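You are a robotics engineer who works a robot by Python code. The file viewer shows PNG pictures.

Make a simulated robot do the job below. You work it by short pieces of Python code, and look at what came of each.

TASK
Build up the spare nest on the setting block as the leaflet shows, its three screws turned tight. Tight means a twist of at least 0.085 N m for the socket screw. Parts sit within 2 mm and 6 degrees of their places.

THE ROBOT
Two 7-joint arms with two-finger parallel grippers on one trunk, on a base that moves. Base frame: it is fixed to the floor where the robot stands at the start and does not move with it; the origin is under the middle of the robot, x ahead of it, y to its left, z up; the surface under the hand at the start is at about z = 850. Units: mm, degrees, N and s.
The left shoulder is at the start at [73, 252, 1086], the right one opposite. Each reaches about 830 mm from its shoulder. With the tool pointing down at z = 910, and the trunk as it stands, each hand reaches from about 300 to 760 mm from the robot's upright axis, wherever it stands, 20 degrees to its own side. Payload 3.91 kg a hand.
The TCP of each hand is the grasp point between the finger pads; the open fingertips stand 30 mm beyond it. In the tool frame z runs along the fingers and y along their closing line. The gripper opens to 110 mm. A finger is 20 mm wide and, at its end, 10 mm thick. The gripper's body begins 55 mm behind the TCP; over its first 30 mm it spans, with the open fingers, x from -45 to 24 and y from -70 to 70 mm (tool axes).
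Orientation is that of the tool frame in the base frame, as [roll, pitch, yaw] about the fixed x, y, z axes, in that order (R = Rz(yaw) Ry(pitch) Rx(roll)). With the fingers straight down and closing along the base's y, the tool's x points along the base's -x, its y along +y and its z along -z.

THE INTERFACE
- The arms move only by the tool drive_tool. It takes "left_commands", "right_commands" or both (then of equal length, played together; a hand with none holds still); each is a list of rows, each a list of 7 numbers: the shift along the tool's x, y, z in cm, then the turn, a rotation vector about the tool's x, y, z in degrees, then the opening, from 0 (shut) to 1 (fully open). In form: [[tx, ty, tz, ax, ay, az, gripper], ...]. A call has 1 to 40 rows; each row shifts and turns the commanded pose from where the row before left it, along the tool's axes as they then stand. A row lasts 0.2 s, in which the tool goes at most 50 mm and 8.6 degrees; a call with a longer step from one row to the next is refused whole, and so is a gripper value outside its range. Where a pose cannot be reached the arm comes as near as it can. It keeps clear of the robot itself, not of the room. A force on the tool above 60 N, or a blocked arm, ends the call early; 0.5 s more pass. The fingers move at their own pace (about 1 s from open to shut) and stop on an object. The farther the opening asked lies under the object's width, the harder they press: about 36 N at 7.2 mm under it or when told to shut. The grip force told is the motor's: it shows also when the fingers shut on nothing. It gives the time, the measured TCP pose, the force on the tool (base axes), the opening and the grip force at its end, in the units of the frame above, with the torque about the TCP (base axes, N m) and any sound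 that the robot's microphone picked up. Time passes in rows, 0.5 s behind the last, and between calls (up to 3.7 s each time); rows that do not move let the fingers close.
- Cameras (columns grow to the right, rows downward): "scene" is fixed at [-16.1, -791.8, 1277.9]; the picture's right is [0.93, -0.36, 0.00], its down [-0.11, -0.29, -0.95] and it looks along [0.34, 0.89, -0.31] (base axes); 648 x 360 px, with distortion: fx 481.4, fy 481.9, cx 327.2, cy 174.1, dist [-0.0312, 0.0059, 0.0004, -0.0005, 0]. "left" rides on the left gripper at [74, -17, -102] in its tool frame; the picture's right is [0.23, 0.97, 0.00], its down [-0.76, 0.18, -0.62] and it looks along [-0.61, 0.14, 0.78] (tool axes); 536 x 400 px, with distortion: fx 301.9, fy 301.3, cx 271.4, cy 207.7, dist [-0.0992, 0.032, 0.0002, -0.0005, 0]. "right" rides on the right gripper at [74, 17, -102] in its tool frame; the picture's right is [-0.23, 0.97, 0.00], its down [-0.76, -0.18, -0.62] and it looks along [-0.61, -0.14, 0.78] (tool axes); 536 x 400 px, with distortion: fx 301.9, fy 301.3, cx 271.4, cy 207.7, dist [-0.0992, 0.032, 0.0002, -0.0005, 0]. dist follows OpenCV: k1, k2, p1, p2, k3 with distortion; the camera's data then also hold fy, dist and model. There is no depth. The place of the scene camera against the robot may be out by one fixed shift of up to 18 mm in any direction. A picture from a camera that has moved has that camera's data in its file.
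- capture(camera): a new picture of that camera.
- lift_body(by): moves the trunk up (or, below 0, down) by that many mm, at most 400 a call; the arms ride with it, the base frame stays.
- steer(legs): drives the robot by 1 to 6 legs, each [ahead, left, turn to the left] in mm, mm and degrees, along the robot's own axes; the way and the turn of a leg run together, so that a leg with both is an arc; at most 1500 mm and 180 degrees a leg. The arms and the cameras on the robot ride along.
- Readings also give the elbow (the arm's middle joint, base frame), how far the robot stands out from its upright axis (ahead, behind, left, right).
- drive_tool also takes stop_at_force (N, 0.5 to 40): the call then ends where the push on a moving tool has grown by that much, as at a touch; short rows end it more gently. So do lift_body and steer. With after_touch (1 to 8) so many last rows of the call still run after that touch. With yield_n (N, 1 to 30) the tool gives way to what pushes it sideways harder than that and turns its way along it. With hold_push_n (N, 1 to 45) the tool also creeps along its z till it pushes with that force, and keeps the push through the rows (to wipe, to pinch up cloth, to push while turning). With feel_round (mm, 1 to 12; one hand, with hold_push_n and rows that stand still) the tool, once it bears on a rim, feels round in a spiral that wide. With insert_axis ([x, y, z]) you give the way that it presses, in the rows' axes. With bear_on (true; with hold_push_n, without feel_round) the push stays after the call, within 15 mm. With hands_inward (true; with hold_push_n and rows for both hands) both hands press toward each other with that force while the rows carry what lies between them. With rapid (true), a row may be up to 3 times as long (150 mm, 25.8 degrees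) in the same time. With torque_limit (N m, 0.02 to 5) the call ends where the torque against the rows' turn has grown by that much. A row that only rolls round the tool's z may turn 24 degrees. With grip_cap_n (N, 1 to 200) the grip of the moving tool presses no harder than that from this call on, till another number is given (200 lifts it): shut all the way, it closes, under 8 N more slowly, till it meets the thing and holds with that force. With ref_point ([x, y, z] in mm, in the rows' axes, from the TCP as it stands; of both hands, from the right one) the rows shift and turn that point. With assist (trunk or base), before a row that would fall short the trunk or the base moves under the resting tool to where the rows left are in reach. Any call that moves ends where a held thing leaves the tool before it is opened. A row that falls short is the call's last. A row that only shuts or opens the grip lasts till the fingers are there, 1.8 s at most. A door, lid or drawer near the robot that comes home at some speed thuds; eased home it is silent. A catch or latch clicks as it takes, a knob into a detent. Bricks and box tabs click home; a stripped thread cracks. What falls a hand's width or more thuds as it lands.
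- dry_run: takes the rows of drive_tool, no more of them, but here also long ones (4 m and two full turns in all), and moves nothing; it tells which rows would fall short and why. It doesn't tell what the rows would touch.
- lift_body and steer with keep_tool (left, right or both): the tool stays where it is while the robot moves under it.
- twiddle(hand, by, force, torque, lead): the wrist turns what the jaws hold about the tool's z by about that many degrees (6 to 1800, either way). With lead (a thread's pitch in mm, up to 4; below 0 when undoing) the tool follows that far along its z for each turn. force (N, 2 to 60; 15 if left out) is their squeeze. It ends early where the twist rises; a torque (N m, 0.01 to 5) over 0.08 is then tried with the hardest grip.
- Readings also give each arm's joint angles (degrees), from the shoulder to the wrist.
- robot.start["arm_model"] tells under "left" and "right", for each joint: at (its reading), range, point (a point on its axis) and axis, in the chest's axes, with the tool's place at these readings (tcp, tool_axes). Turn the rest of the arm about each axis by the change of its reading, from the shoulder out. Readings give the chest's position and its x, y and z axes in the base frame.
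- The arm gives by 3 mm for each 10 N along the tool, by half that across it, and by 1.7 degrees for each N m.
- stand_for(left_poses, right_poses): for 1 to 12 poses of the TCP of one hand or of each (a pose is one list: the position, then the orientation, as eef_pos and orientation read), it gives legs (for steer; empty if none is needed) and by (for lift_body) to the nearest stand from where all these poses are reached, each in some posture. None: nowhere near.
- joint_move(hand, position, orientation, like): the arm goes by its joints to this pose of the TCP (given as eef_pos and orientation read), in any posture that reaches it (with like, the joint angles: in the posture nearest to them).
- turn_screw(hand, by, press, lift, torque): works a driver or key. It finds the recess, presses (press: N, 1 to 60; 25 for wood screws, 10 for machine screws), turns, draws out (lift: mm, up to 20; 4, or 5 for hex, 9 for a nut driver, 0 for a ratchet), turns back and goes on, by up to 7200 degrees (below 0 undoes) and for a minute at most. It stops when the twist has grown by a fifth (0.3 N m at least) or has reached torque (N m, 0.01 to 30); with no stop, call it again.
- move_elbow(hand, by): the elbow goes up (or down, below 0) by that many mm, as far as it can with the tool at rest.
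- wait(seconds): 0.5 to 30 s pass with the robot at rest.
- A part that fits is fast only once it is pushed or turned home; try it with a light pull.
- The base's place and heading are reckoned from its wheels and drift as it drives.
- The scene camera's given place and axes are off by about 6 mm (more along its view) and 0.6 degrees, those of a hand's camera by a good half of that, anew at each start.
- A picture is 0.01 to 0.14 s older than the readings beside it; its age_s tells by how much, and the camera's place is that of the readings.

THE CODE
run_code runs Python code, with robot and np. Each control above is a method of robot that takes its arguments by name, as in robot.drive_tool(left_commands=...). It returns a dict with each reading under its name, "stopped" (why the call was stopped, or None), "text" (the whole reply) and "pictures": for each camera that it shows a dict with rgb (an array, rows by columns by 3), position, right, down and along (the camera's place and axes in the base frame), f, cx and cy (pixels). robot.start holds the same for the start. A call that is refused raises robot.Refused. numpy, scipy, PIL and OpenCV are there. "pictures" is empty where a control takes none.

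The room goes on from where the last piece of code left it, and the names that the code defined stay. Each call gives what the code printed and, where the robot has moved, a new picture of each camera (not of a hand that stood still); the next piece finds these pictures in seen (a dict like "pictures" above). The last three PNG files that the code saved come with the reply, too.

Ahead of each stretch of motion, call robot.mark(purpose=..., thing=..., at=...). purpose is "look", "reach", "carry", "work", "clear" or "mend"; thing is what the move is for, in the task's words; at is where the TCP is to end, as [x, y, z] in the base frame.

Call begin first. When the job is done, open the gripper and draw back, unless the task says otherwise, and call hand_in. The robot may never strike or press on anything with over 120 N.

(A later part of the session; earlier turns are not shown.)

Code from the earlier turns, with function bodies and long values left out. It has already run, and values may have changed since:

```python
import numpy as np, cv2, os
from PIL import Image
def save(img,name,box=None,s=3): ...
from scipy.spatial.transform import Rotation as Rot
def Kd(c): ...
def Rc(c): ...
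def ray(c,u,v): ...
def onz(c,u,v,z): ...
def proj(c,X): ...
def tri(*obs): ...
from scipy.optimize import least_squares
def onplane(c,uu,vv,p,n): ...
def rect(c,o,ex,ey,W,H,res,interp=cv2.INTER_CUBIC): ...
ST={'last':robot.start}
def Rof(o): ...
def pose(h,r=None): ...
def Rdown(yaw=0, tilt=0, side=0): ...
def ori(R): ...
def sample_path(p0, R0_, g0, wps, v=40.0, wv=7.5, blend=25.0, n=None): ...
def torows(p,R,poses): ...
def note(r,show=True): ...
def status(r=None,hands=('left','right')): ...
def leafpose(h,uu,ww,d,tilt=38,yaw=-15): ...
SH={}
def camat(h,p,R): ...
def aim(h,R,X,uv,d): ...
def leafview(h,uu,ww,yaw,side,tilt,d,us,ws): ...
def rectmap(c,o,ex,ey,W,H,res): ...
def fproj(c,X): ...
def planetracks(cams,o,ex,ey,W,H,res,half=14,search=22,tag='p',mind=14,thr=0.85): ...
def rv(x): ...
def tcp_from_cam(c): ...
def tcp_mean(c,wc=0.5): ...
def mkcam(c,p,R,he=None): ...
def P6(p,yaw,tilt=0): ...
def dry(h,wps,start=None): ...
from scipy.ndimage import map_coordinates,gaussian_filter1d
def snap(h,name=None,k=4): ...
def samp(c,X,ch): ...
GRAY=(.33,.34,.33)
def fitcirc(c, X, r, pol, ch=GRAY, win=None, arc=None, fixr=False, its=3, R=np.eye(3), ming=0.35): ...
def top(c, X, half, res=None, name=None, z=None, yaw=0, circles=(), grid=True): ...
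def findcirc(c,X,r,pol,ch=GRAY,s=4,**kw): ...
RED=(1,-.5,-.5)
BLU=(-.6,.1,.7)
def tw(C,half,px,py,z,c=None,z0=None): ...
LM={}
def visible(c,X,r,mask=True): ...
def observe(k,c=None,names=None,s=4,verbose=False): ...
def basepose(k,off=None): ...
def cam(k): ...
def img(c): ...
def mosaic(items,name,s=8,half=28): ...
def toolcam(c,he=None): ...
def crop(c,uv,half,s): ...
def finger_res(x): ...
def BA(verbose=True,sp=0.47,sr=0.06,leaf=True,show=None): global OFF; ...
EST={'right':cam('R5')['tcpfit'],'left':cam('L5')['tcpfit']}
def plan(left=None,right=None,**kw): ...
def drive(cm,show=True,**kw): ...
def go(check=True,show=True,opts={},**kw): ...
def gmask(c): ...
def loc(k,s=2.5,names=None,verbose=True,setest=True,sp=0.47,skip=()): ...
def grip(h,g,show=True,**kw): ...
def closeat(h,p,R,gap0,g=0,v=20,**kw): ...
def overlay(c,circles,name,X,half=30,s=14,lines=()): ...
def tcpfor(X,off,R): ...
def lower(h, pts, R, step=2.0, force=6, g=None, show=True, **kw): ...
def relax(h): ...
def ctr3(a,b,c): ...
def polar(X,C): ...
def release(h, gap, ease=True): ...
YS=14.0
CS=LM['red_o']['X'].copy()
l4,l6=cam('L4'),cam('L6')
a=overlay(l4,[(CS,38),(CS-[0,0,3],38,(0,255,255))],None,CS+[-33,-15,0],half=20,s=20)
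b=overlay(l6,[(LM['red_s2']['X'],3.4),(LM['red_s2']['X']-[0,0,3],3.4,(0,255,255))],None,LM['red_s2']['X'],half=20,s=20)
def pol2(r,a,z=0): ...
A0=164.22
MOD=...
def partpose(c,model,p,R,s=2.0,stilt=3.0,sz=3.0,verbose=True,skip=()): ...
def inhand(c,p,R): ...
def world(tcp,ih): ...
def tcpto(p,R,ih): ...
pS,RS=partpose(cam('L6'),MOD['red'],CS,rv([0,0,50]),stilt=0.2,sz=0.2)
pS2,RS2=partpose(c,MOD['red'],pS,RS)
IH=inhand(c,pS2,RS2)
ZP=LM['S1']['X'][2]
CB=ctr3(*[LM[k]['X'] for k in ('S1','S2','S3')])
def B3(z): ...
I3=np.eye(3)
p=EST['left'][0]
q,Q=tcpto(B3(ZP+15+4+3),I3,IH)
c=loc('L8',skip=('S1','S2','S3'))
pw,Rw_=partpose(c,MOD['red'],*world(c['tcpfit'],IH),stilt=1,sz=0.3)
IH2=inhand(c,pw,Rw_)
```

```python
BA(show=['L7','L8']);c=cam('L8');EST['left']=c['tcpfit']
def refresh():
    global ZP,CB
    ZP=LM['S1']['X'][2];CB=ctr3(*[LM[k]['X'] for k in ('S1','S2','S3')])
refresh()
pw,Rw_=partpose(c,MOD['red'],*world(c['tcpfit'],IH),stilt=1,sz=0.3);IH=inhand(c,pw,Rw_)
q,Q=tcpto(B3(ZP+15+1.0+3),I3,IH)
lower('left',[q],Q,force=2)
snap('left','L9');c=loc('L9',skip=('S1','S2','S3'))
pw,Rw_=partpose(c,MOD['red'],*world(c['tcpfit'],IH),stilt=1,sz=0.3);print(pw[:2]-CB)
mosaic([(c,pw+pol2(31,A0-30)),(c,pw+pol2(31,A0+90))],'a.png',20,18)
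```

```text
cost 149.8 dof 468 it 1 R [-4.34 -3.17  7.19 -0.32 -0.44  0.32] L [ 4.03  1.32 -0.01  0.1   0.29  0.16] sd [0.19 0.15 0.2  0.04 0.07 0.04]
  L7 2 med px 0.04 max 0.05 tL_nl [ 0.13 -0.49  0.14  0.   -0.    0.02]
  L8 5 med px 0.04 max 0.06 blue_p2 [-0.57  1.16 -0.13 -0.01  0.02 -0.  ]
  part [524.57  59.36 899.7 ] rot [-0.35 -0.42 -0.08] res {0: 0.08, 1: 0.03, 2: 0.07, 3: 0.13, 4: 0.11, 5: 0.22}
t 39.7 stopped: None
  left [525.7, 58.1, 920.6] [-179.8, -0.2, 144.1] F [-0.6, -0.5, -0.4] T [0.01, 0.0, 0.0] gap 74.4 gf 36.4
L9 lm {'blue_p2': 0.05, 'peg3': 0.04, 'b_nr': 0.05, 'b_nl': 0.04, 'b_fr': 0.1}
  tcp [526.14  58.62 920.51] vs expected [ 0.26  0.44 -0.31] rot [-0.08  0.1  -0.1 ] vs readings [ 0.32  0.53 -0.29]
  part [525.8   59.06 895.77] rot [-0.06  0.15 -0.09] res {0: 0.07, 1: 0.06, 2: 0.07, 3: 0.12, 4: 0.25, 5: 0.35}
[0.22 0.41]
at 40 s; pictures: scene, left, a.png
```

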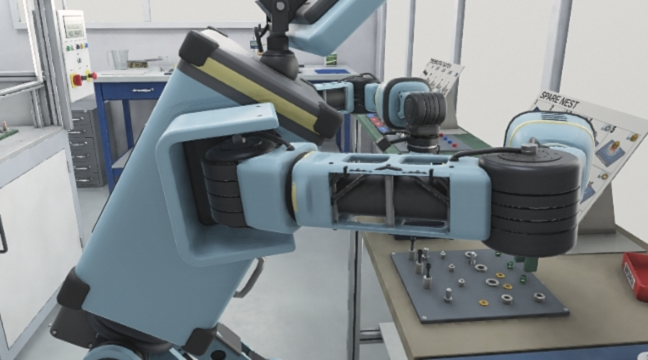

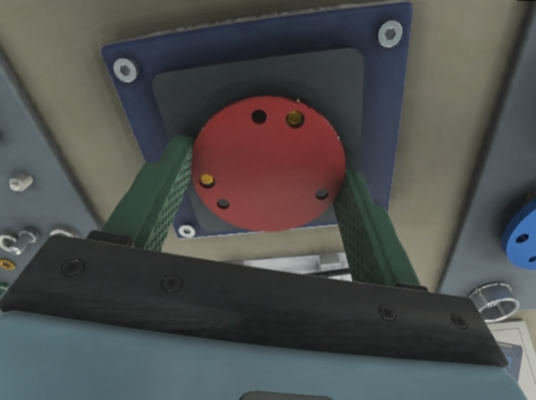

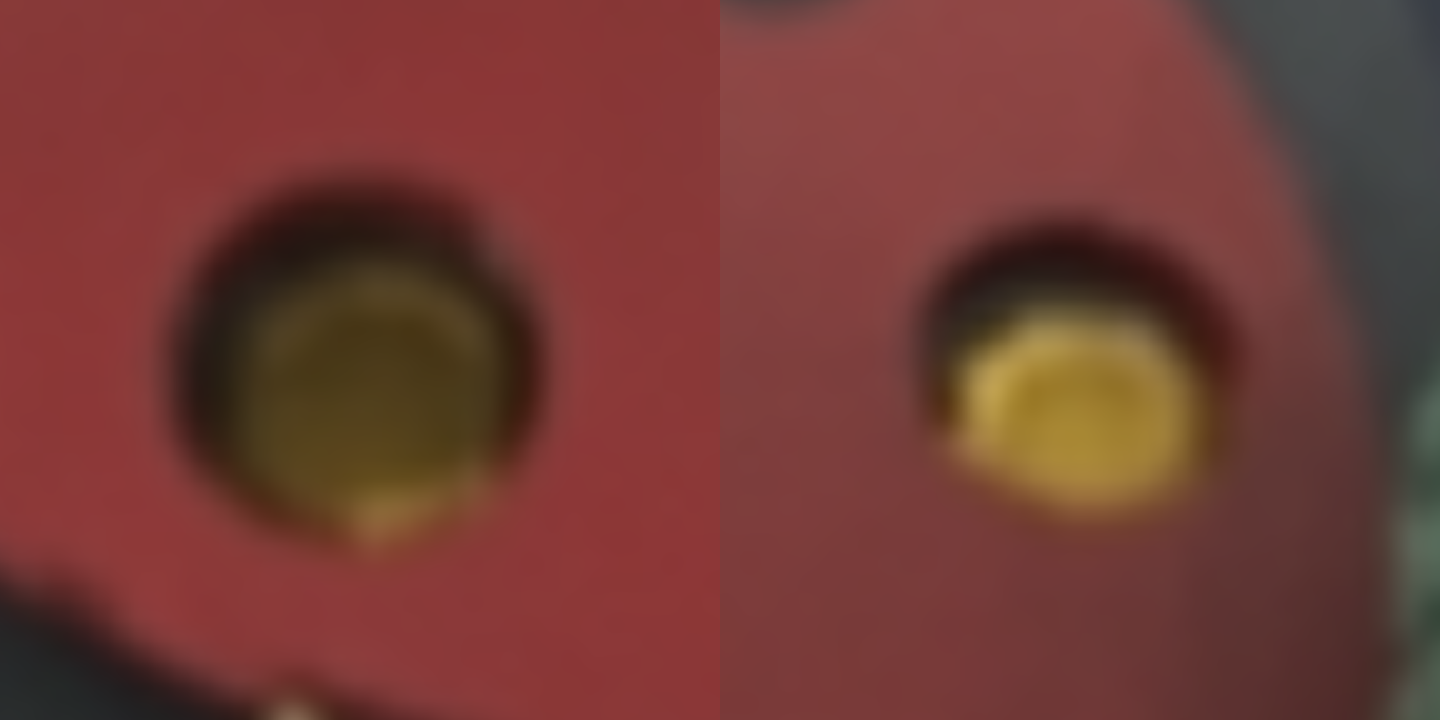

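```python
q1,Q=tcpto(B3(ZP+15+3),I3,IH);q2=q1.copy();q2[2]=ZP+30
lower('left',[q1,q2],Q,step=1.5,force=3)
snap('left','L10');c=loc('L10',skip=('S1','S2','S3'))
pw,Rw_=partpose(c,MOD['red'],*world(c['tcpfit'],IH),stilt=2,sz=1,skip=(3,4));print(pw[:2]-CB,pw[2]-ZP)
save(c,'a.png',(60,0,460,280),4)
```

```text
t 42.4 stopped: stopped in row 10 (left hand): the force on the tool changed by as much as was asked; the commanded pose now lies on the row's line, as far along as the tool got
  left [524.4, 57.2, 909.5] [179.7, -0.4, 144.1] F [0.2, -0.1, 1.2] T [-0.04, 0.0, -0.06] gap 74.4 gf 35.9
   * ["stopped in row 10 (left hand): the force on the tool changed by as much as was asked; the commanded pose now lies on the row's line, as far along as the tool got"]
L10 lm {'b_nr': 0.04, 'b_nl': 0.03, 'b_fr': 0.06}
  tcp [525.32  57.68 909.76] vs expected [0.92 0.48 0.26] rot [-0.02  0.04 -0.  ] vs readings [0.62 0.44 0.3 ]
  part [525.01  58.31 885.07] rot [ 0.46 -0.02 -0.07] res {0: 0.05, 1: 0.03, 2: 0.04, 5: 0.17}
[-0.57 -0.34] 8.010993777131262
at 42 s; pictures: scene, left, a.png
```

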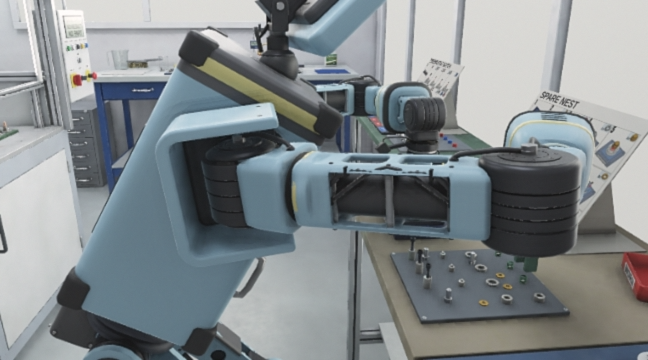

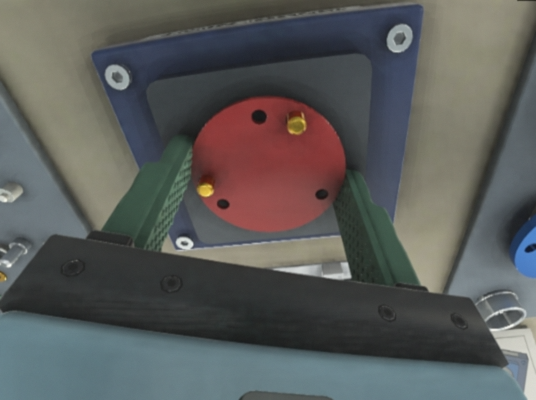

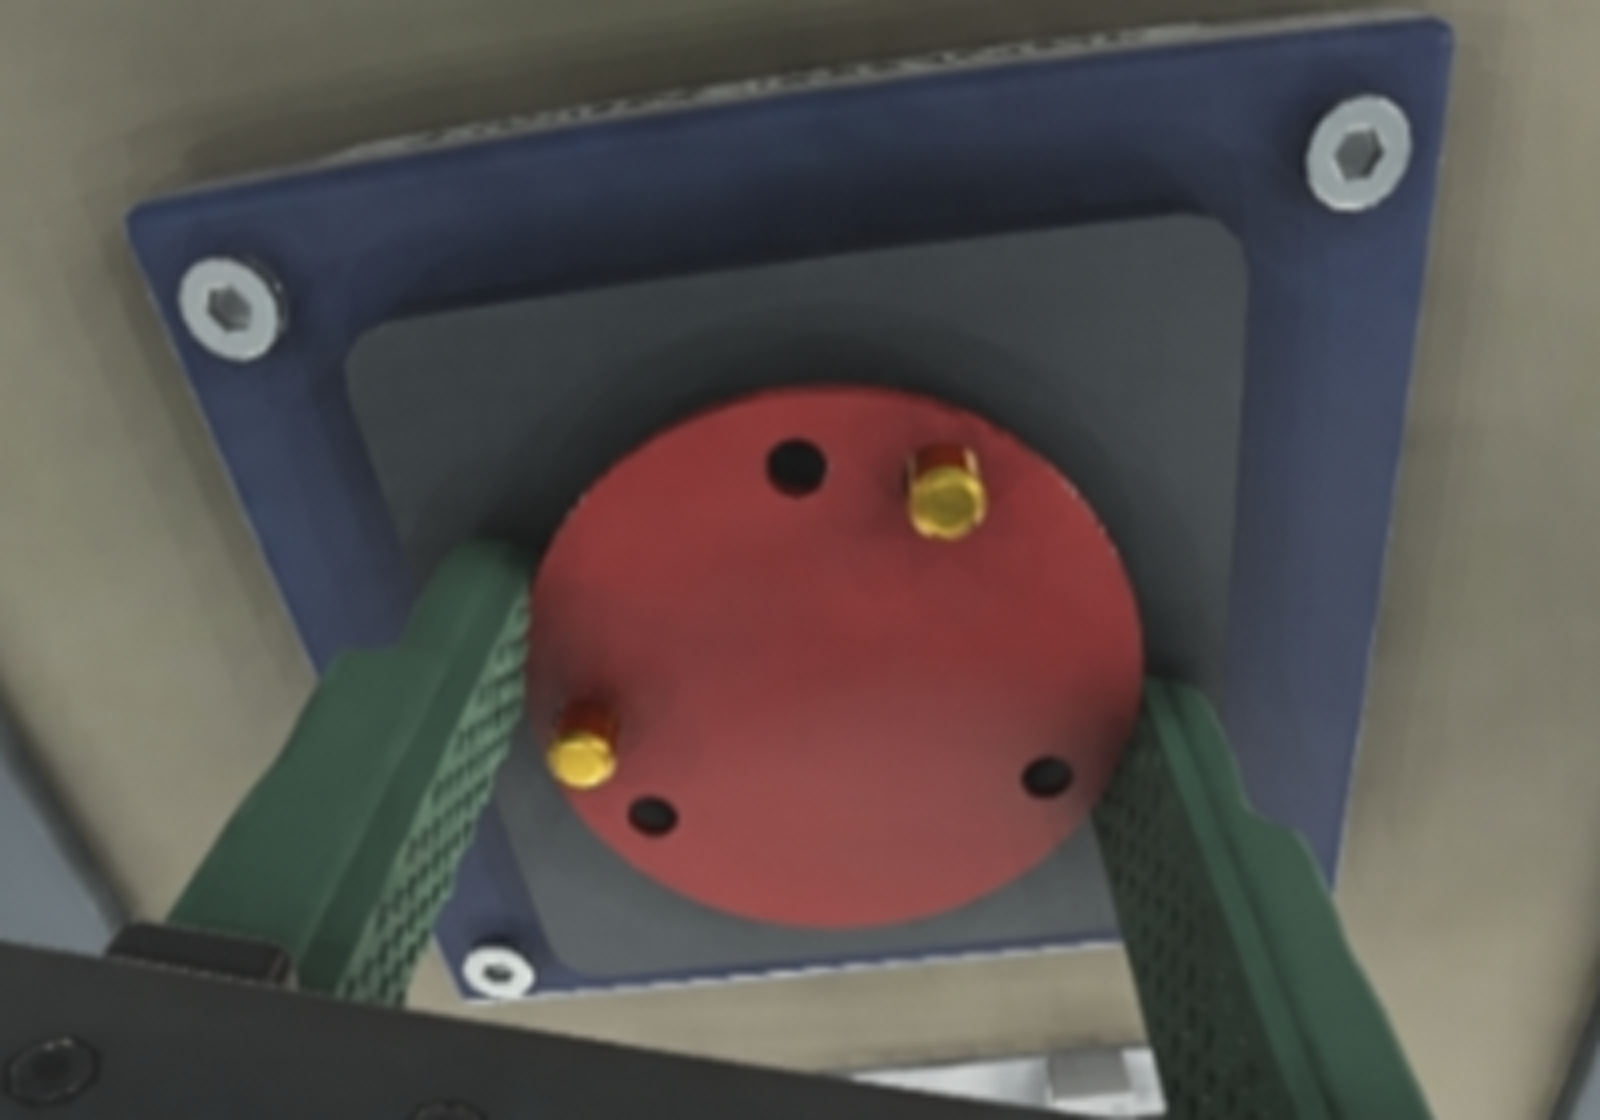

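```python
q2,Q=tcpto(B3(ZP+5),I3,IH);q2[2]=ZP+29.7
lower('left',[q2],Q,step=1.0,force=6)
snap('left','L11');c=loc('L11',skip=('S1','S2','S3'))
pw,Rw_=partpose(c,MOD['red'],*world(c['tcpfit'],IH),stilt=2,sz=1,skip=(3,4));print(pw[:2]-CB,pw[2]-ZP)
```

```text
t 44.0 stopped: stopped in row 4 (left hand): the force on the tool changed by as much as was asked; the commanded pose now lies on the row's line, as far along as the tool got
  left [523.9, 57.1, 909.3] [-180.0, 0.0, 144.0] F [-0.2, 0.5, -0.3] T [0.01, -0.02, -0.03] gap 74.4 gf 36.2
   * ["stopped in row 4 (left hand): the force on the tool changed by as much as was asked; the commanded pose now lies on the row's line, as far along as the tool got"]
L11 lm {'b_nr': 0.07, 'b_nl': 0.02, 'b_fr': 0.1}
  tcp [524.8   57.52 909.52] vs expected [0.9  0.42 0.22] rot [0.07 0.04 0.04] vs readings [0.72 0.29 0.19]
  part [524.56  57.98 884.8 ] rot [ 0.1  -0.18 -0.12] res {0: 0.05, 1: 0.03, 2: 0.04, 5: 0.16}
[-1.02 -0.66] 7.7464410715797385
at 44 s; pictures: scene
```

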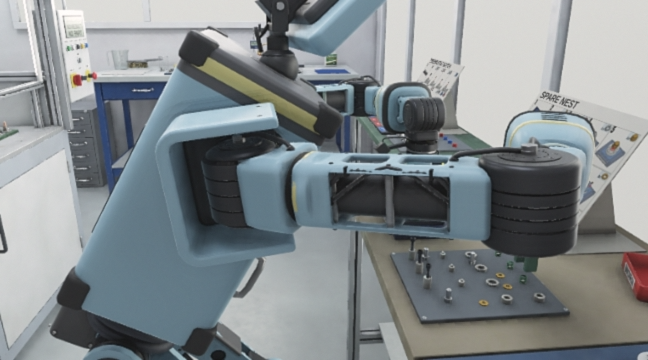

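```python
TIP=32.4
p,R=EST['left'];d=np.r_[(CB-pw[:2])*0.8,0.4]
robot.mark(purpose='clear',thing='red shim',at=list(p+[0,0,40]))
cm={'left_commands':torows(p,R,[(p+d,R,0),(p+d,R,0),(p+d,R,94/110)])}
drive(cm)
snap('left','L12');c=loc('L12',skip=('S1','S2','S3'))
pw,Rw_=partpose(c,MOD['red'],B3(ZP+3),I3,stilt=3,sz=2,skip=(3,4));print(pw[:2]-CB,pw[2]-ZP)
save(c,'a.png',(60,0,460,280),4)
```

```text
t 44.8 stopped: None
  left [524.1, 57.5, 909.3] [179.9, -0.1, 144.5] F [0.0, -0.3, 0.8] T [-0.05, -0.02, 0.01] gap 93.6 gf 0.1
L12 lm {'b_nr': 0.05, 'b_nl': 0.05, 'b_fr': 0.06}
  tcp [525.04  57.99 909.51] vs expected [-0.58 -0.06 -0.41] rot [-0.    0.05  0.52] vs readings [0.59 0.86 0.36]
  part [525.37  58.68 880.16] rot [ 0.09  0.09 -0.05] res {0: 0.01, 1: 0.0, 2: 0.01, 5: 0.02}
[-0.21  0.04] 3.1038798785181143
at 45 s; pictures: scene, left, a.png
```

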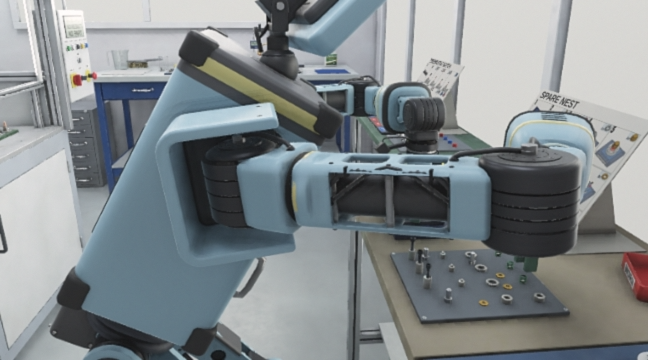

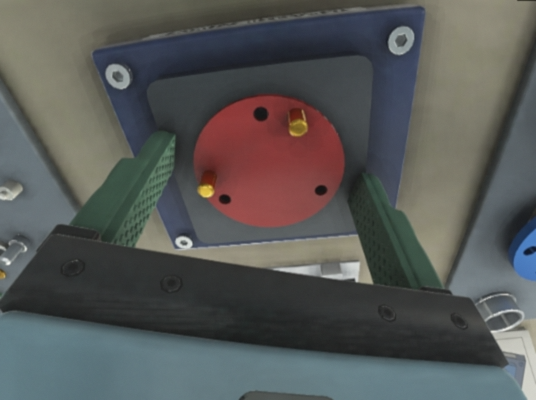

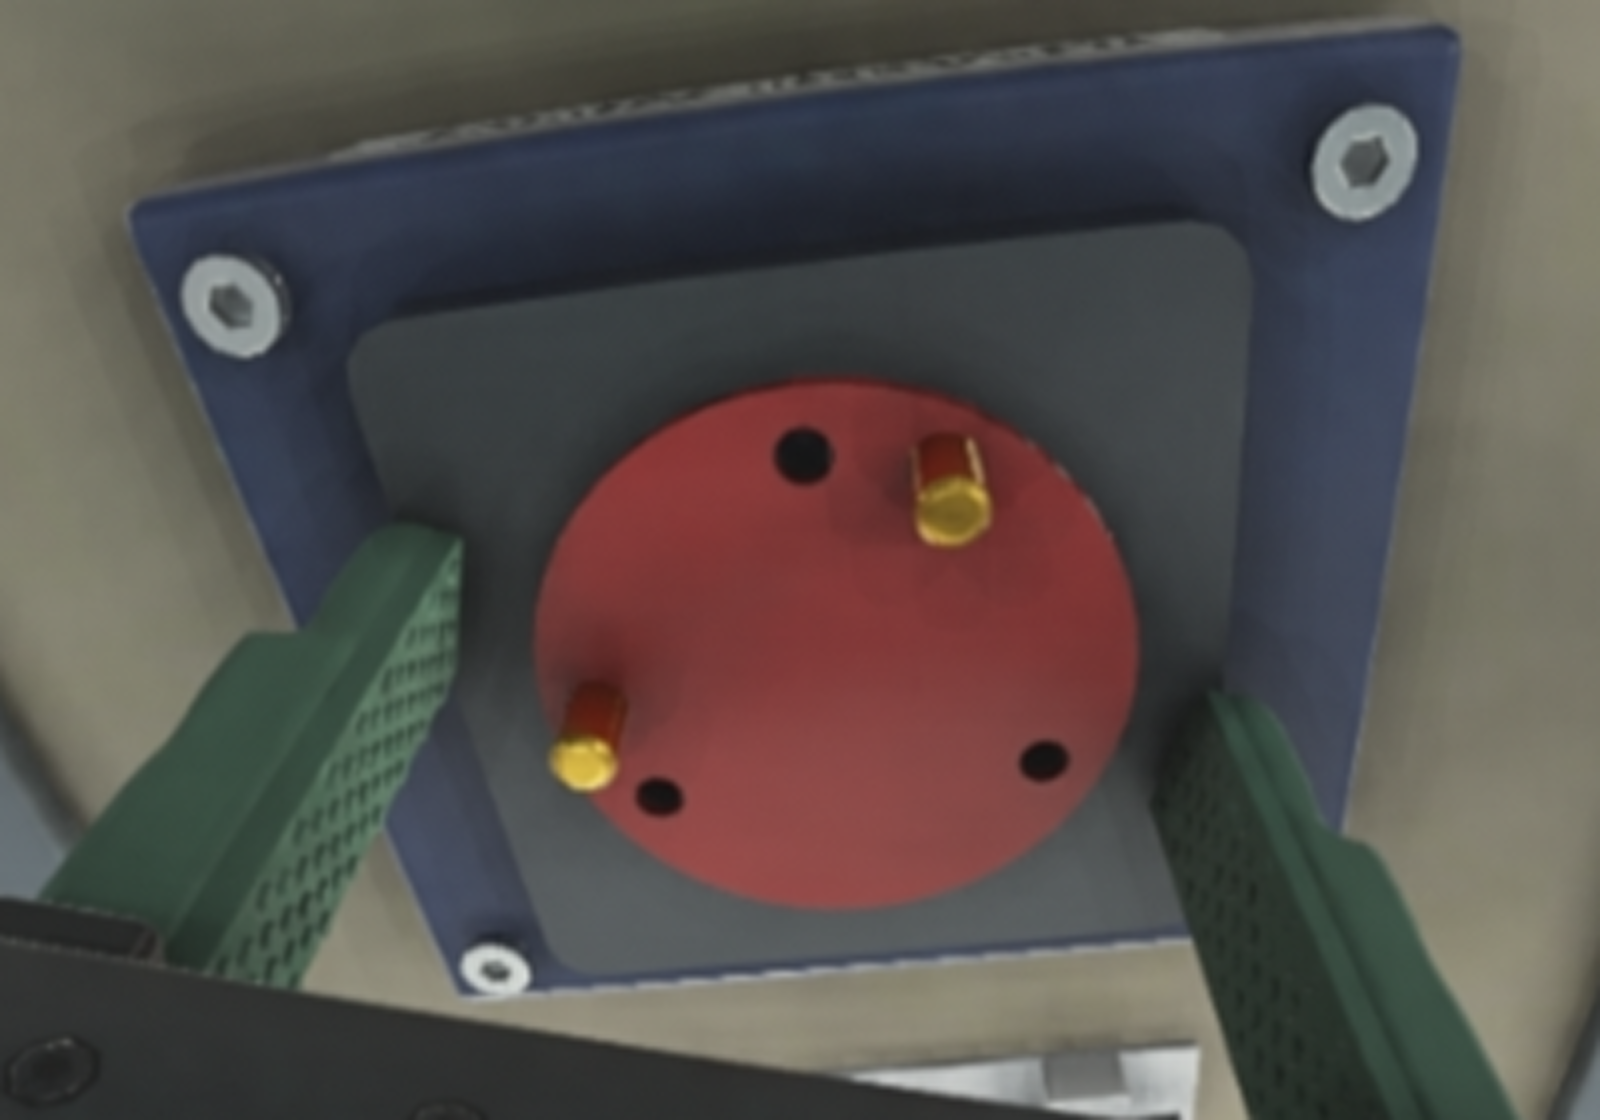

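```python
for k in ('S1','S2','S3'): LM[k]['gone']=True
CR_=LM['ring_i']['X'].copy();YR=-66
p,R=EST['left']
robot.mark(purpose='reach',thing='grey ring body',at=list(CR_+[0,0,19]))
go(left=[(p+[0,0,35],None,None),(p+[5,40,55],None,None),(CR_+[-5,-20,75],Rdown(YR),None),(CR_+[0,0,48],Rdown(YR),100/110)],blend=15)
snap('left','L13');c=loc('L13');BA(show=['L13']);refresh();c=cam('L13');EST['left']=c['tcpfit']
pR,RR=partpose(c,MOD['ring'],LM['ring_i']['X'],rv([0,0,-69.9]),stilt=0.2,sz=0.2)
save(c,'a.png',(60,0,460,280),4)
```

```text
t 47.4 stopped: None
  left [562.8, 262.7, 924.0] [-179.6, 0.1, 113.9] F [0.6, -0.5, 0.1] T [-0.01, 0.03, 0.02] gap 99.7 gf 0.1
L13 lm {'blue_s2': 0.16, 'ring_i': 0.01, 'ring_p1': 0.14, 'ring_p2': 0.06, 'ring_s1': 0.08, 'ring_d1': 0.08, 'ring_s2': 0.14, 'ring_p3': 0.04, 'ring_d2': 0.15, 'ring_s3': 0.06, 'tL_nr': 0.11}
  tcp [564.17 262.95 922.82] vs expected [ 2.11  1.29 -0.21] rot [-0.21  0.26 -0.11] vs readings [ 0.52  0.8  -0.02]
cost 165.9 dof 518 it 1 R [-4.3  -3.21  7.16 -0.32 -0.44  0.32] L [ 4.03  1.31 -0.1   0.09  0.3   0.14] sd [0.18 0.15 0.19 0.04 0.07 0.04]
  L13 11 med px 0.04 max 0.10 ring_p1 [ 0.31  0.6  -0.01 -0.01 -0.   -0.  ]
  part [561.82 261.59 875.25] rot [ -0.06  -0.06 -70.03] res {0: 0.04, 1: 0.05, 2: 0.03, 3: 0.07, 4: 0.01, 5: 0.02, 6: 0.05, 7: 0.05, 8: 0.02}
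at 47 s; pictures: scene, left, a.png
```

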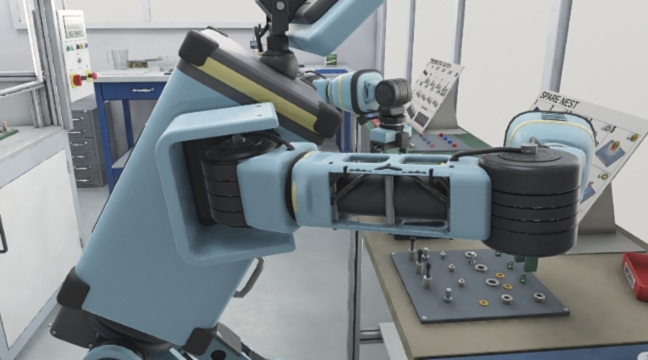

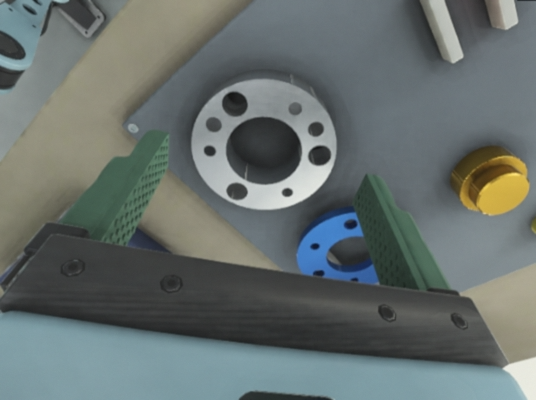

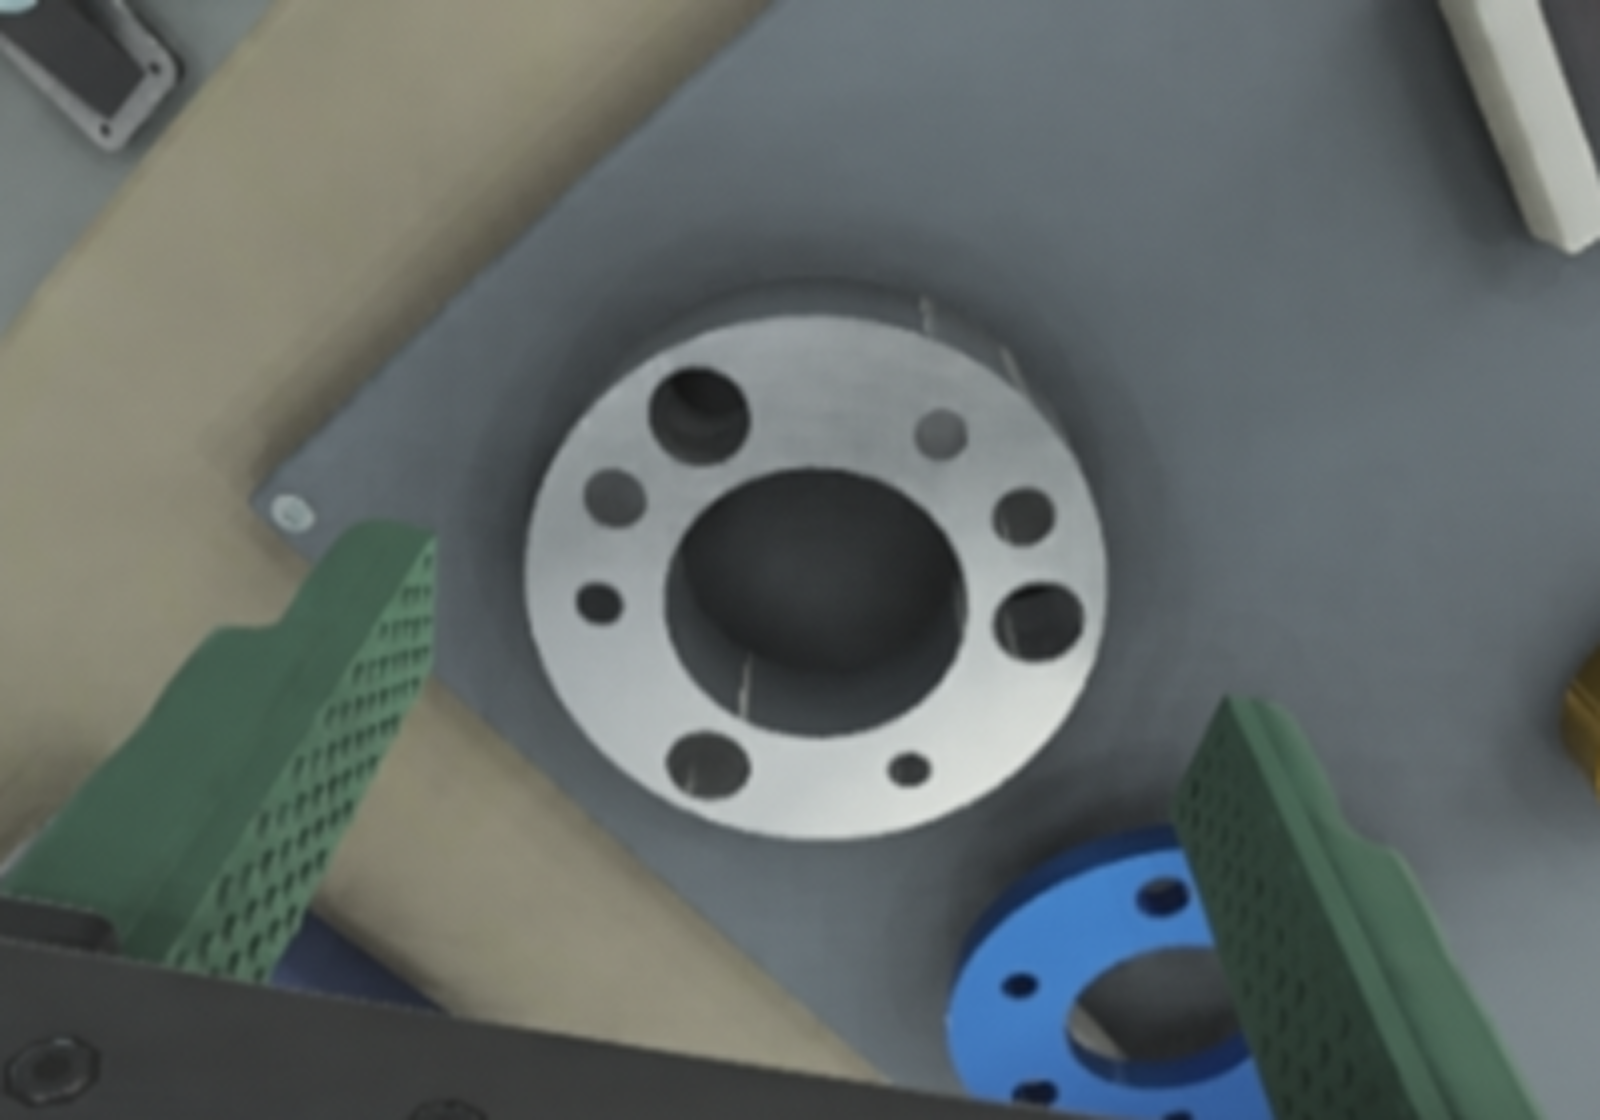

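```python
closeat('left',np.array([pR[0],pR[1],891.6]),Rdown(YR),94)
for k in LM:
    if k.startswith('ring_'): LM[k]['gone']=True
snap('left','L14');c=loc('L14')
pw,Rw_=partpose(c,MOD['ring'],pR,RR,stilt=1,sz=0.5);IH=inhand(c,pw,Rw_);print(IH[0],ori(IH[1]))
assert 78<ST['last']['left_finger_gap']<83
p=EST['left'][0];q,Q=tcpto(B3(ZP+15+3+20),I3,IH)
robot.mark(purpose='carry',thing='grey ring body',at=list(q-[0,0,15]))
go(left=[(p+[0,0,30],None,None),(p+[-8,-30,62],rv([0,0,12])@EST['left'][1],None),(q+[0,15,26],Q,None),(q,Q,None)],blend=15)
snap('left','L15');c=loc('L15')
pw,Rw_=partpose(c,MOD['ring'],*world(c['tcpfit'],IH),stilt=1,sz=0.3);IH2=inhand(c,pw,Rw_);print(IH2[0],ori(IH2[1]),pw[:2]-CB)
save(c,'a.png',(60,0,460,280),4)
```

```text
t 49.4 stopped: None
  left [562.3, 260.2, 891.2] [179.7, 0.0, 113.7] F [1.0, 0.8, -0.6] T [0.0, -0.13, 0.0] gap 79.7 gf 36.1
L14 lm {'tL_nr': 0.02}
  tcp [562.04 260.92 891.16] vs expected [ 0.23 -0.68 -0.44] rot [ 0.11 -0.24 -0.23] vs readings [-0.28  0.28 -0.18]
  part [562.18 261.48 875.07] rot [  0.07  -0.01 -70.06] res {0: 0.06, 1: 0.0, 2: 0.04, 3: 0.01, 4: 0.03, 5: 0.06, 6: 0.02, 8: 0.02}
[ 0.46  0.28 16.09] [ 179.79   -0.   -176.17]
t 52.6 stopped: None
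  left [526.3, 58.1, 931.7] [179.7, 0.2, -175.8] F [0.7, -0.3, -5.1] T [0.02, -0.01, 0.0] gap 79.7 gf 35.9
L15 lm {'tL_nr': 0.13, 'b_nl': 0.05, 'b_fl': 0.09}
  tcp [525.84  56.55 931.3 ] vs expected [-0.03 -1.65  0.13] rot [-0.02 -0.19  0.35] vs readings [-0.17 -1.14 -0.24]
  part [525.44  56.84 915.22] rot [-0.03 -0.2   0.33] res {0: 0.02, 1: 0.03, 2: 0.03, 3: 0.04, 4: 0.03, 5: 0.01, 6: 0.01, 8: 0.02}
[ 0.43  0.27 16.08] [ 179.78    0.01 -176.15] [ 0.05 -1.66]
at 53 s; pictures: scene, left, a.png
```

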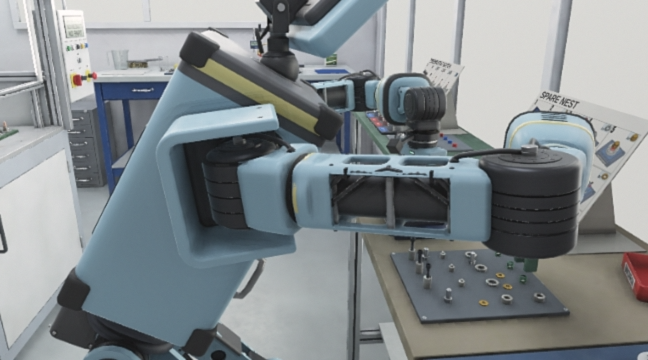

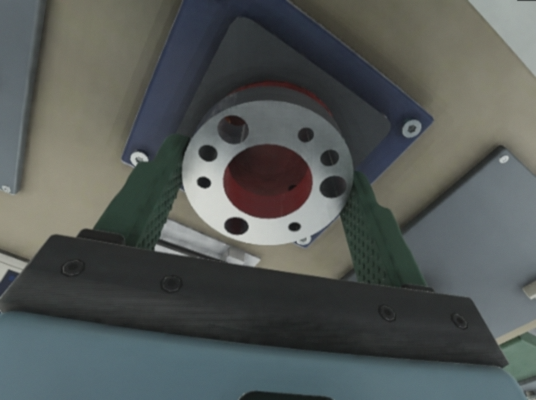

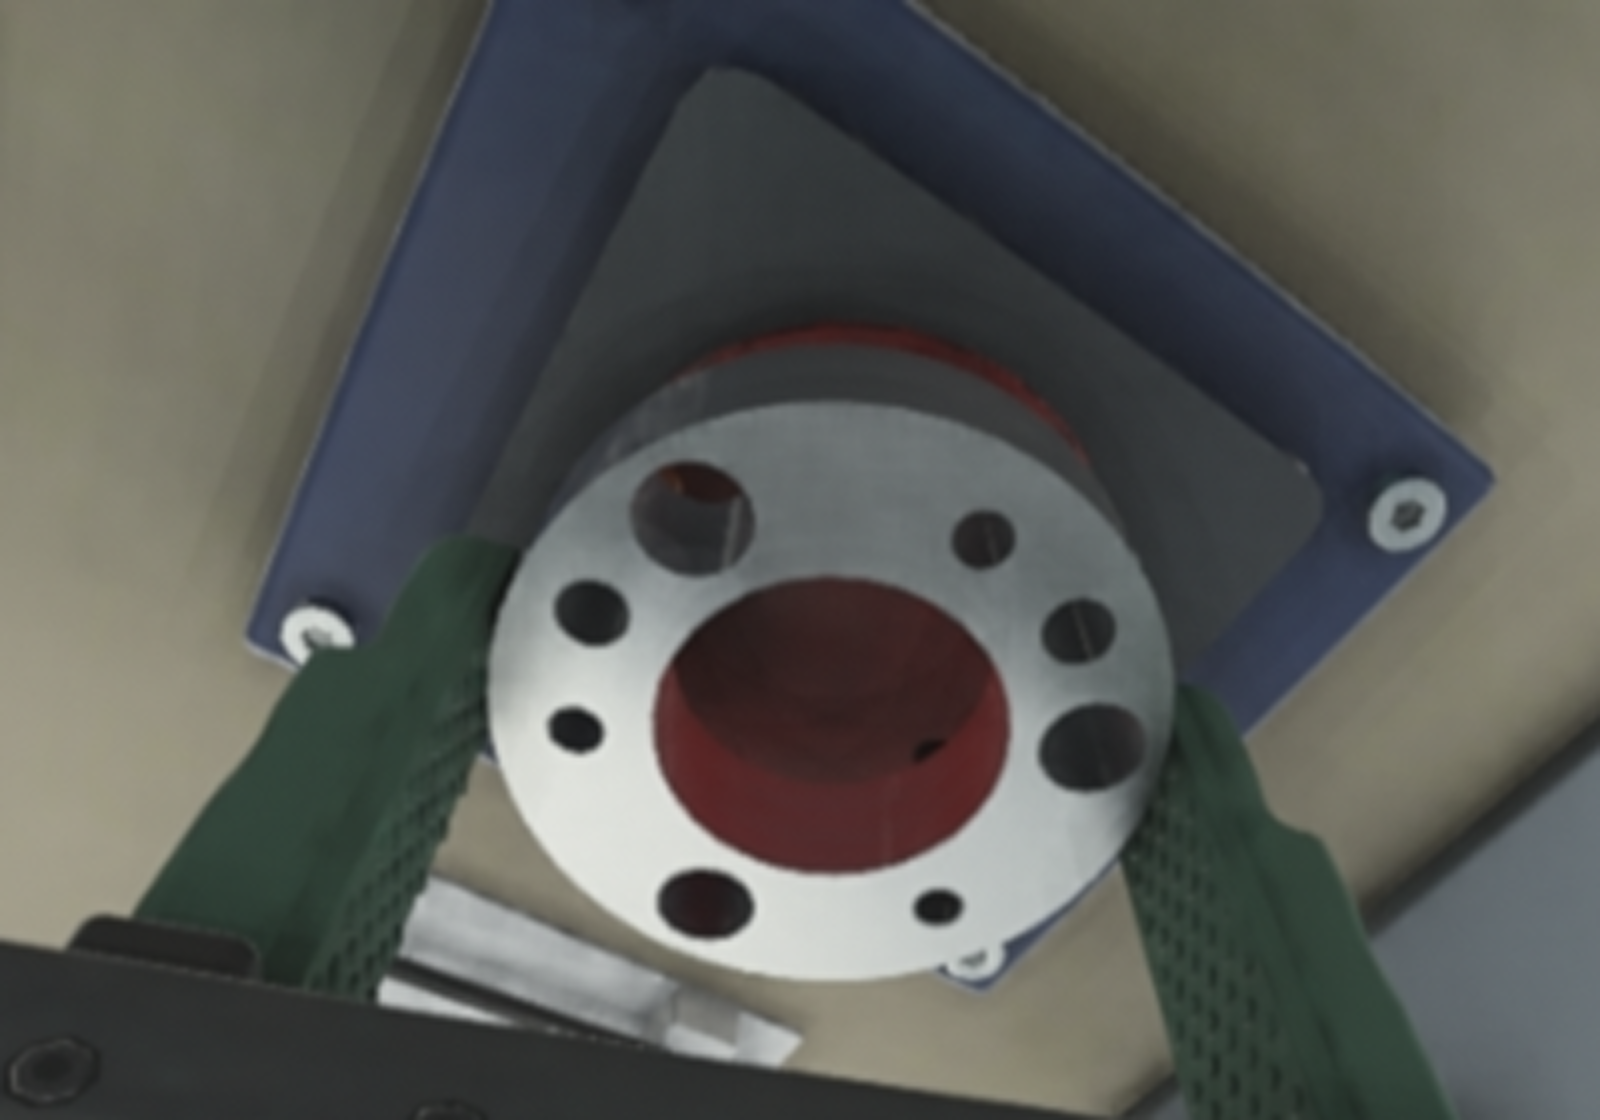

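```python
def visarcs(c,X,r,margin=1.0):
    th=np.arange(0,360,10);m=c['mask'] if 'mask' in c else gmask(c)
    D=np.stack([np.cos(np.radians(th)),np.sin(np.radians(th)),0*th],1);ok=np.ones(len(th),bool)
    Xc=(X-c['position'])@Rc(c)
    if Xc[2]<20 or np.hypot(Xc[0],Xc[1])>1.25*Xc[2]: return 0,None
    for rr in (r-margin,r+margin):
        p=fproj(c,X+D*rr);ok&=(p[:,0]>4)&(p[:,0]<531)&(p[:,1]>4)&(p[:,1]<395)
        pp=np.clip(np.round(p).astype(int),0,[535,399]);ok&=m[pp[:,1],pp[:,0]]>0
    return ok.mean(),(None if ok.all() else [(t-5,t+5) for t in th[ok]])
def observe(k,c=None,names=None,s=4,verbose=False):
    c=c or cam(k);out=[]
    for nm in (names or LM):
        l=LM[nm]
        if l.get('gone'): continue
        fr,arc=visarcs(c,l['X'],l['r'])
        if fr<0.4: continue
        try: f=findcirc(c,l['X'],l['r'],l['pol'],l['ch'],s=s,arc=arc,fixr=fr<0.75)
        except Exception as e: f=None
        if f is None: continue
        mmpx=np.linalg.norm(l['X']-c['position'])/c['f']
        ok=f['inl']>0.6 and abs(f['r']-l['r'])<0.7*mmpx+0.03*l['r'] and np.linalg.norm(f['X']-l['X'])<1.3*s+1 and f['g']>3
        if verbose: print(k,nm,f['X']-l['X'],'fr %.2f r %.2f mad %.2f inl %.2f g %.0f'%(fr,f['r'],f['mad'],f['inl'],f['g']),ok)
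        if ok: out.append((k,nm,*f['uv'],0.2 if fr>0.75 else 0.35,f['r']))
    return out
def maskcyl(k,*cyls,tool=True):
    c=SH[k];c.pop('mask',None);m=gmask(c);cc=toolcam(c) if tool else cam(k)
    th=np.linspace(0,2*np.pi,40)
    for C,r,z0,z1 in cyls:
        Pp=np.concatenate([np.stack([C[0]+r*np.cos(th),C[1]+r*np.sin(th),z+0*th],1) for z in (z0,z1)])
        cv2.fillConvexPoly(m,cv2.convexHull(np.round(fproj(cc,Pp)).astype(np.int32)),0)
    c['mask']=m
for k in ('b_nr','b_nl','b_fl','b_fr'): LM[k]['r']=5.5
maskcyl('L15',(IH[0],41.5,16,36.5))
c=loc('L15');observe('L15',s=0,verbose=True)
pw,Rw_=partpose(c,MOD['ring'],*world(c['tcpfit'],IH),stilt=1,sz=0.3);print(pw[:2]-CB,pw[2]-ZP)
print(CB,ZP,LM['D1']['X'],LM['D2']['X'])
```

```text
L15 lm {'tR_fl': 0.12, 'tL_nr': 0.18, 'b_nl': 0.19}
  tcp [525.6   56.34 931.46] vs expected [-0.24 -0.21  0.16] rot [-0.    0.03 -0.1 ] vs readings [-0.41 -1.35 -0.08]
L15 tR_fl [0.07 0.04 0.  ] fr 0.61 r 3.00 mad 0.10 inl 0.76 g 36 True
L15 tL_nr [0.12 0.08 0.  ] fr 1.00 r 2.94 mad 0.07 inl 1.00 g 58 True
L15 b_nl [-0.11 -0.03  0.  ] fr 1.00 r 5.42 mad 0.07 inl 1.00 g 31 True
  part [525.19  56.64 915.37] rot [-0.02 -0.16  0.25] res {8: 0.0}
[-0.21 -1.87] 38.28596682901343
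[525.4   58.51] 877.0889810661786 [503.81  80.69 877.09] [516.98  28.57 877.09]
at 53 s; pictures: none, as the robot has not moved
```

```python
def held(k,c,model,ih,**kw):
    d=dict(c);d['mask']=gmask({a:b for a,b in SH[k].items() if a!='mask'})
    pw,Rw_=partpose(d,model,*world(c['tcpfit'],ih),**kw);print('  off centre',pw[:2]-CB,'top over plate %.2f'%(pw[2]-ZP),'in hand',inhand(c,pw,Rw_)[0]);return pw,Rw_
q,Q=tcpto(B3(ZP+15+1.0+20),I3,IH)
lower('left',[q],Q,force=3)
snap('left','L16');maskcyl('L16',(IH[0],41.5,16,36.5));c=loc('L16')
pw,Rw_=held('L16',c,MOD['ring'],IH,stilt=1,sz=0.3)
```

```text
t 53.4 stopped: None
  left [524.8, 59.4, 929.9] [179.7, -0.1, -176.4] F [0.0, 0.7, -4.2] T [0.02, 0.01, -0.01] gap 79.7 gf 35.9
L16 lm {'tL_nr': 0.05, 'b_nl': 0.08, 'b_fl': 0.02}
  tcp [525.85  58.81 929.24] vs expected [-0.02  0.61  0.07] rot [ 0.09  0.2  -0.25] vs readings [ 0.39 -0.04 -0.14]
  part [525.35  59.14 913.16] rot [ 0.09  0.19 -0.26] res {0: 0.02, 1: 0.02, 2: 0.03, 3: 0.03, 4: 0.02, 5: 0.01, 6: 0.01, 8: 0.02}
  off centre [-0.05  0.63] top over plate 36.07 in hand [ 0.43  0.27 16.09]
at 53 s; pictures: scene
```

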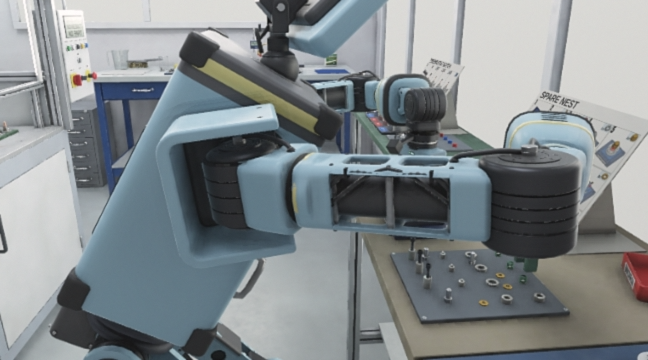

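```python
def toward(h,q,Q,k):
    p,R=EST[h];q=np.array(q,float).copy();q[:2]=p[:2]+k*(q[:2]-p[:2])
    return q,rv(k*np.degrees(Rot.from_matrix(Q@R.T).as_rotvec()))@R
q,Q=toward('left',*tcpto(B3(ZP+35),I3,IH),0.65)
lower('left',[q,q-[0,0,14.5]],Q,step=1.5,force=8)
snap('left','L17');maskcyl('L17',(IH[0],41.5,16,36.5));c=loc('L17')
pw,Rw_=held('L17',c,MOD['ring'],IH,stilt=1,sz=0.5)
```

```text
t 56.1 stopped: None
  left [526.3, 59.0, 915.8] [179.9, -0.1, -176.2] F [-0.3, 0.4, -1.6] T [-0.08, -0.05, 0.0] gap 79.7 gf 36.5
L17 lm {'tL_nr': 0.18, 'b_nl': 0.1, 'b_fl': 0.06}
  tcp [526.65  57.98 916.08] vs expected [ 0.78 -0.43  2.4 ] rot [-0.12  0.03  0.2 ] vs readings [-0.29 -0.48  0.21]
  part [526.18  58.26 899.99] rot [-0.09  0.09  0.1 ] res {0: 0.02, 1: 0.02, 2: 0.03, 3: 0.04, 4: 0.03, 5: 0.01, 6: 0.01, 8: 0.02}
  off centre [ 0.78 -0.25] top over plate 22.90 in hand [ 0.43  0.27 16.09]
at 56 s; pictures: scene, left
```

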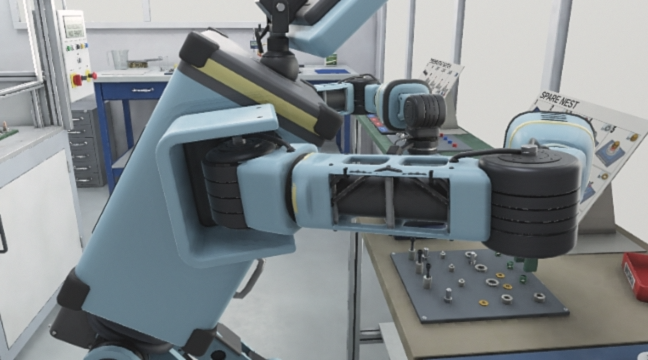

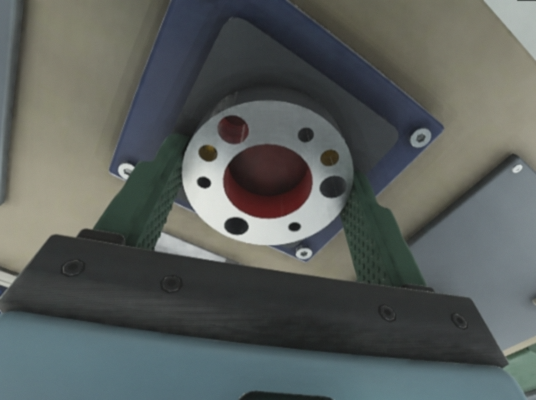

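```python
EX=pol2(1,A0-180);EY=pol2(1,A0-90)
def edgepts(c,z,hx,hy,span=38,win=2.0,ch=(0.9,0.4,-1.0),pol=1,sides=range(4),step=3):
    # edge of a square about the block's middle; returns side, along, offset, pixel, strength
    out=[];m=c['mask'] if 'mask' in c else gmask(c)
    for sd in sides:
        nrm=[EX,EY,-EX,-EY][sd];tan=[EY,-EX,-EY,EX][sd];h=hx if sd%2==0 else hy
        ts=np.arange(-span,span+.1,step);s=np.arange(-win-1.5,win+1.5,0.1)
        X=B3(z)+ts[:,None,None]*tan+(h+s)[None,:,None]*nrm
        v,ok=samp(c,X,ch);pp=np.clip(np.round(fproj(c,X)).astype(int),0,[535,399]);ok&=m[pp[...,1],pp[...,0]]>0
        g=-pol*gaussian_filter1d(v,2.5,axis=1,order=1,mode='nearest')*10
        for i,t in enumerate(ts):
            if not ok[i].all(): continue
            j=np.where(np.abs(s)<=win,g[i],-1e9).argmax()
            if g[i,j]>=g[i,j-1] and g[i,j]>=g[i,j+1] and g[i,j]>0.5:
                d=h+s[j]+0.1*0.5*(g[i,j-1]-g[i,j+1])/min(g[i,j-1]-2*g[i,j]+g[i,j+1],-1e-9)
                out.append((sd,t,d,fproj(c,B3(z)+t*tan+d*nrm),g[i,j]))
    return out
maskcyl('L17',(IH[0],42,16,42))
for k in ('L8','L9','L10','L11'): maskcyl(k,((0.3,0.2),39.5,24,29))
for k in ('R8','R9','R10','R14','R15','L8','L12','L15','L16','L17'):
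    c=cam(k);e=edgepts(c,ZP,50,50,ch=(1,0.5,-0.3),win=2.5)
    print(k,[(sd,len([a for a in e if a[0]==sd]),np.round(np.percentile([a[2] for a in e if a[0]==sd],[25,50,75]),2).tolist(),round(np.median([a[4] for a in e if a[0]==sd]),1)) for sd in range(4) if any(a[0]==sd for a in e)])
Image.fromarray(np.hstack([top(cam('L17'),B3(ZP),85,yaw=A0-180),top(cam('R14'),B3(ZP),85,yaw=A0-180)])).save('a.png')
```

```text
R8 [(0, 13, [50.04, 50.09, 50.11], np.float32(7.4)), (1, 26, [49.94, 49.98, 50.05], np.float32(8.9)), (2, 26, [49.95, 49.97, 50.02], np.float32(13.4)), (3, 5, [50.06, 50.07, 50.09], np.float32(9.4))]
R9 [(1, 25, [49.95, 49.99, 50.02], np.float32(10.0)), (2, 26, [49.97, 50.01, 50.03], np.float32(10.2)), (3, 23, [49.96, 50.04, 50.06], np.float32(8.2))]
R10 [(1, 24, [49.96, 49.98, 50.0], np.float32(13.0)), (2, 26, [49.97, 50.01, 50.02], np.float32(7.9)), (3, 24, [50.09, 50.11, 50.14], np.float32(8.7))]
R14 [(0, 13, [50.06, 50.1, 50.15], np.float32(9.3)), (1, 26, [49.95, 50.0, 50.04], np.float32(11.3)), (2, 21, [49.99, 49.99, 50.02], np.float32(11.9)), (3, 12, [50.04, 50.06, 50.09], np.float32(7.7))]
R15 [(0, 13, [50.05, 50.11, 50.15], np.float32(8.9)), (1, 26, [49.97, 50.0, 50.04], np.float32(11.7)), (2, 19, [49.97, 50.0, 50.01], np.float32(11.8)), (3, 10, [49.99, 49.99, 50.04], np.float32(7.2))]
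L8 [(0, 1, [50.41, 50.41, 50.41], np.float32(5.5)), (1, 17, [49.93, 49.99, 50.05], np.float32(5.4)), (2, 26, [49.95, 50.0, 50.03], np.float32(7.9)), (3, 9, [50.02, 50.03, 50.07], np.float32(5.2))]
L12 [(0, 26, [49.94, 50.02, 50.09], np.float32(8.8)), (1, 14, [49.92, 49.98, 50.04], np.float32(8.4)), (2, 26, [49.98, 50.0, 50.03], np.float32(9.7)), (3, 15, [50.02, 50.05, 50.09], np.float32(9.9))]
L15 [(1, 6, [49.82, 49.95, 49.95], np.float32(3.4)), (2, 26, [50.01, 50.03, 50.05], np.float32(6.3)), (3, 19, [50.05, 50.1, 50.15], np.float32(5.5))]
L16 [(1, 5, [49.85, 49.87, 50.0], np.float32(3.5)), (2, 26, [49.94, 49.97, 50.0], np.float32(6.3)), (3, 18, [49.97, 50.0, 50.03], np.float32(6.4))]
L17 [(1, 5, [50.01, 50.1, 50.1], np.float32(2.9)), (2, 26, [49.97, 49.99, 50.01], np.float32(6.3)), (3, 16, [49.92, 49.99, 50.05], np.float32(4.6))]
at 56 s; pictures: a.png
```

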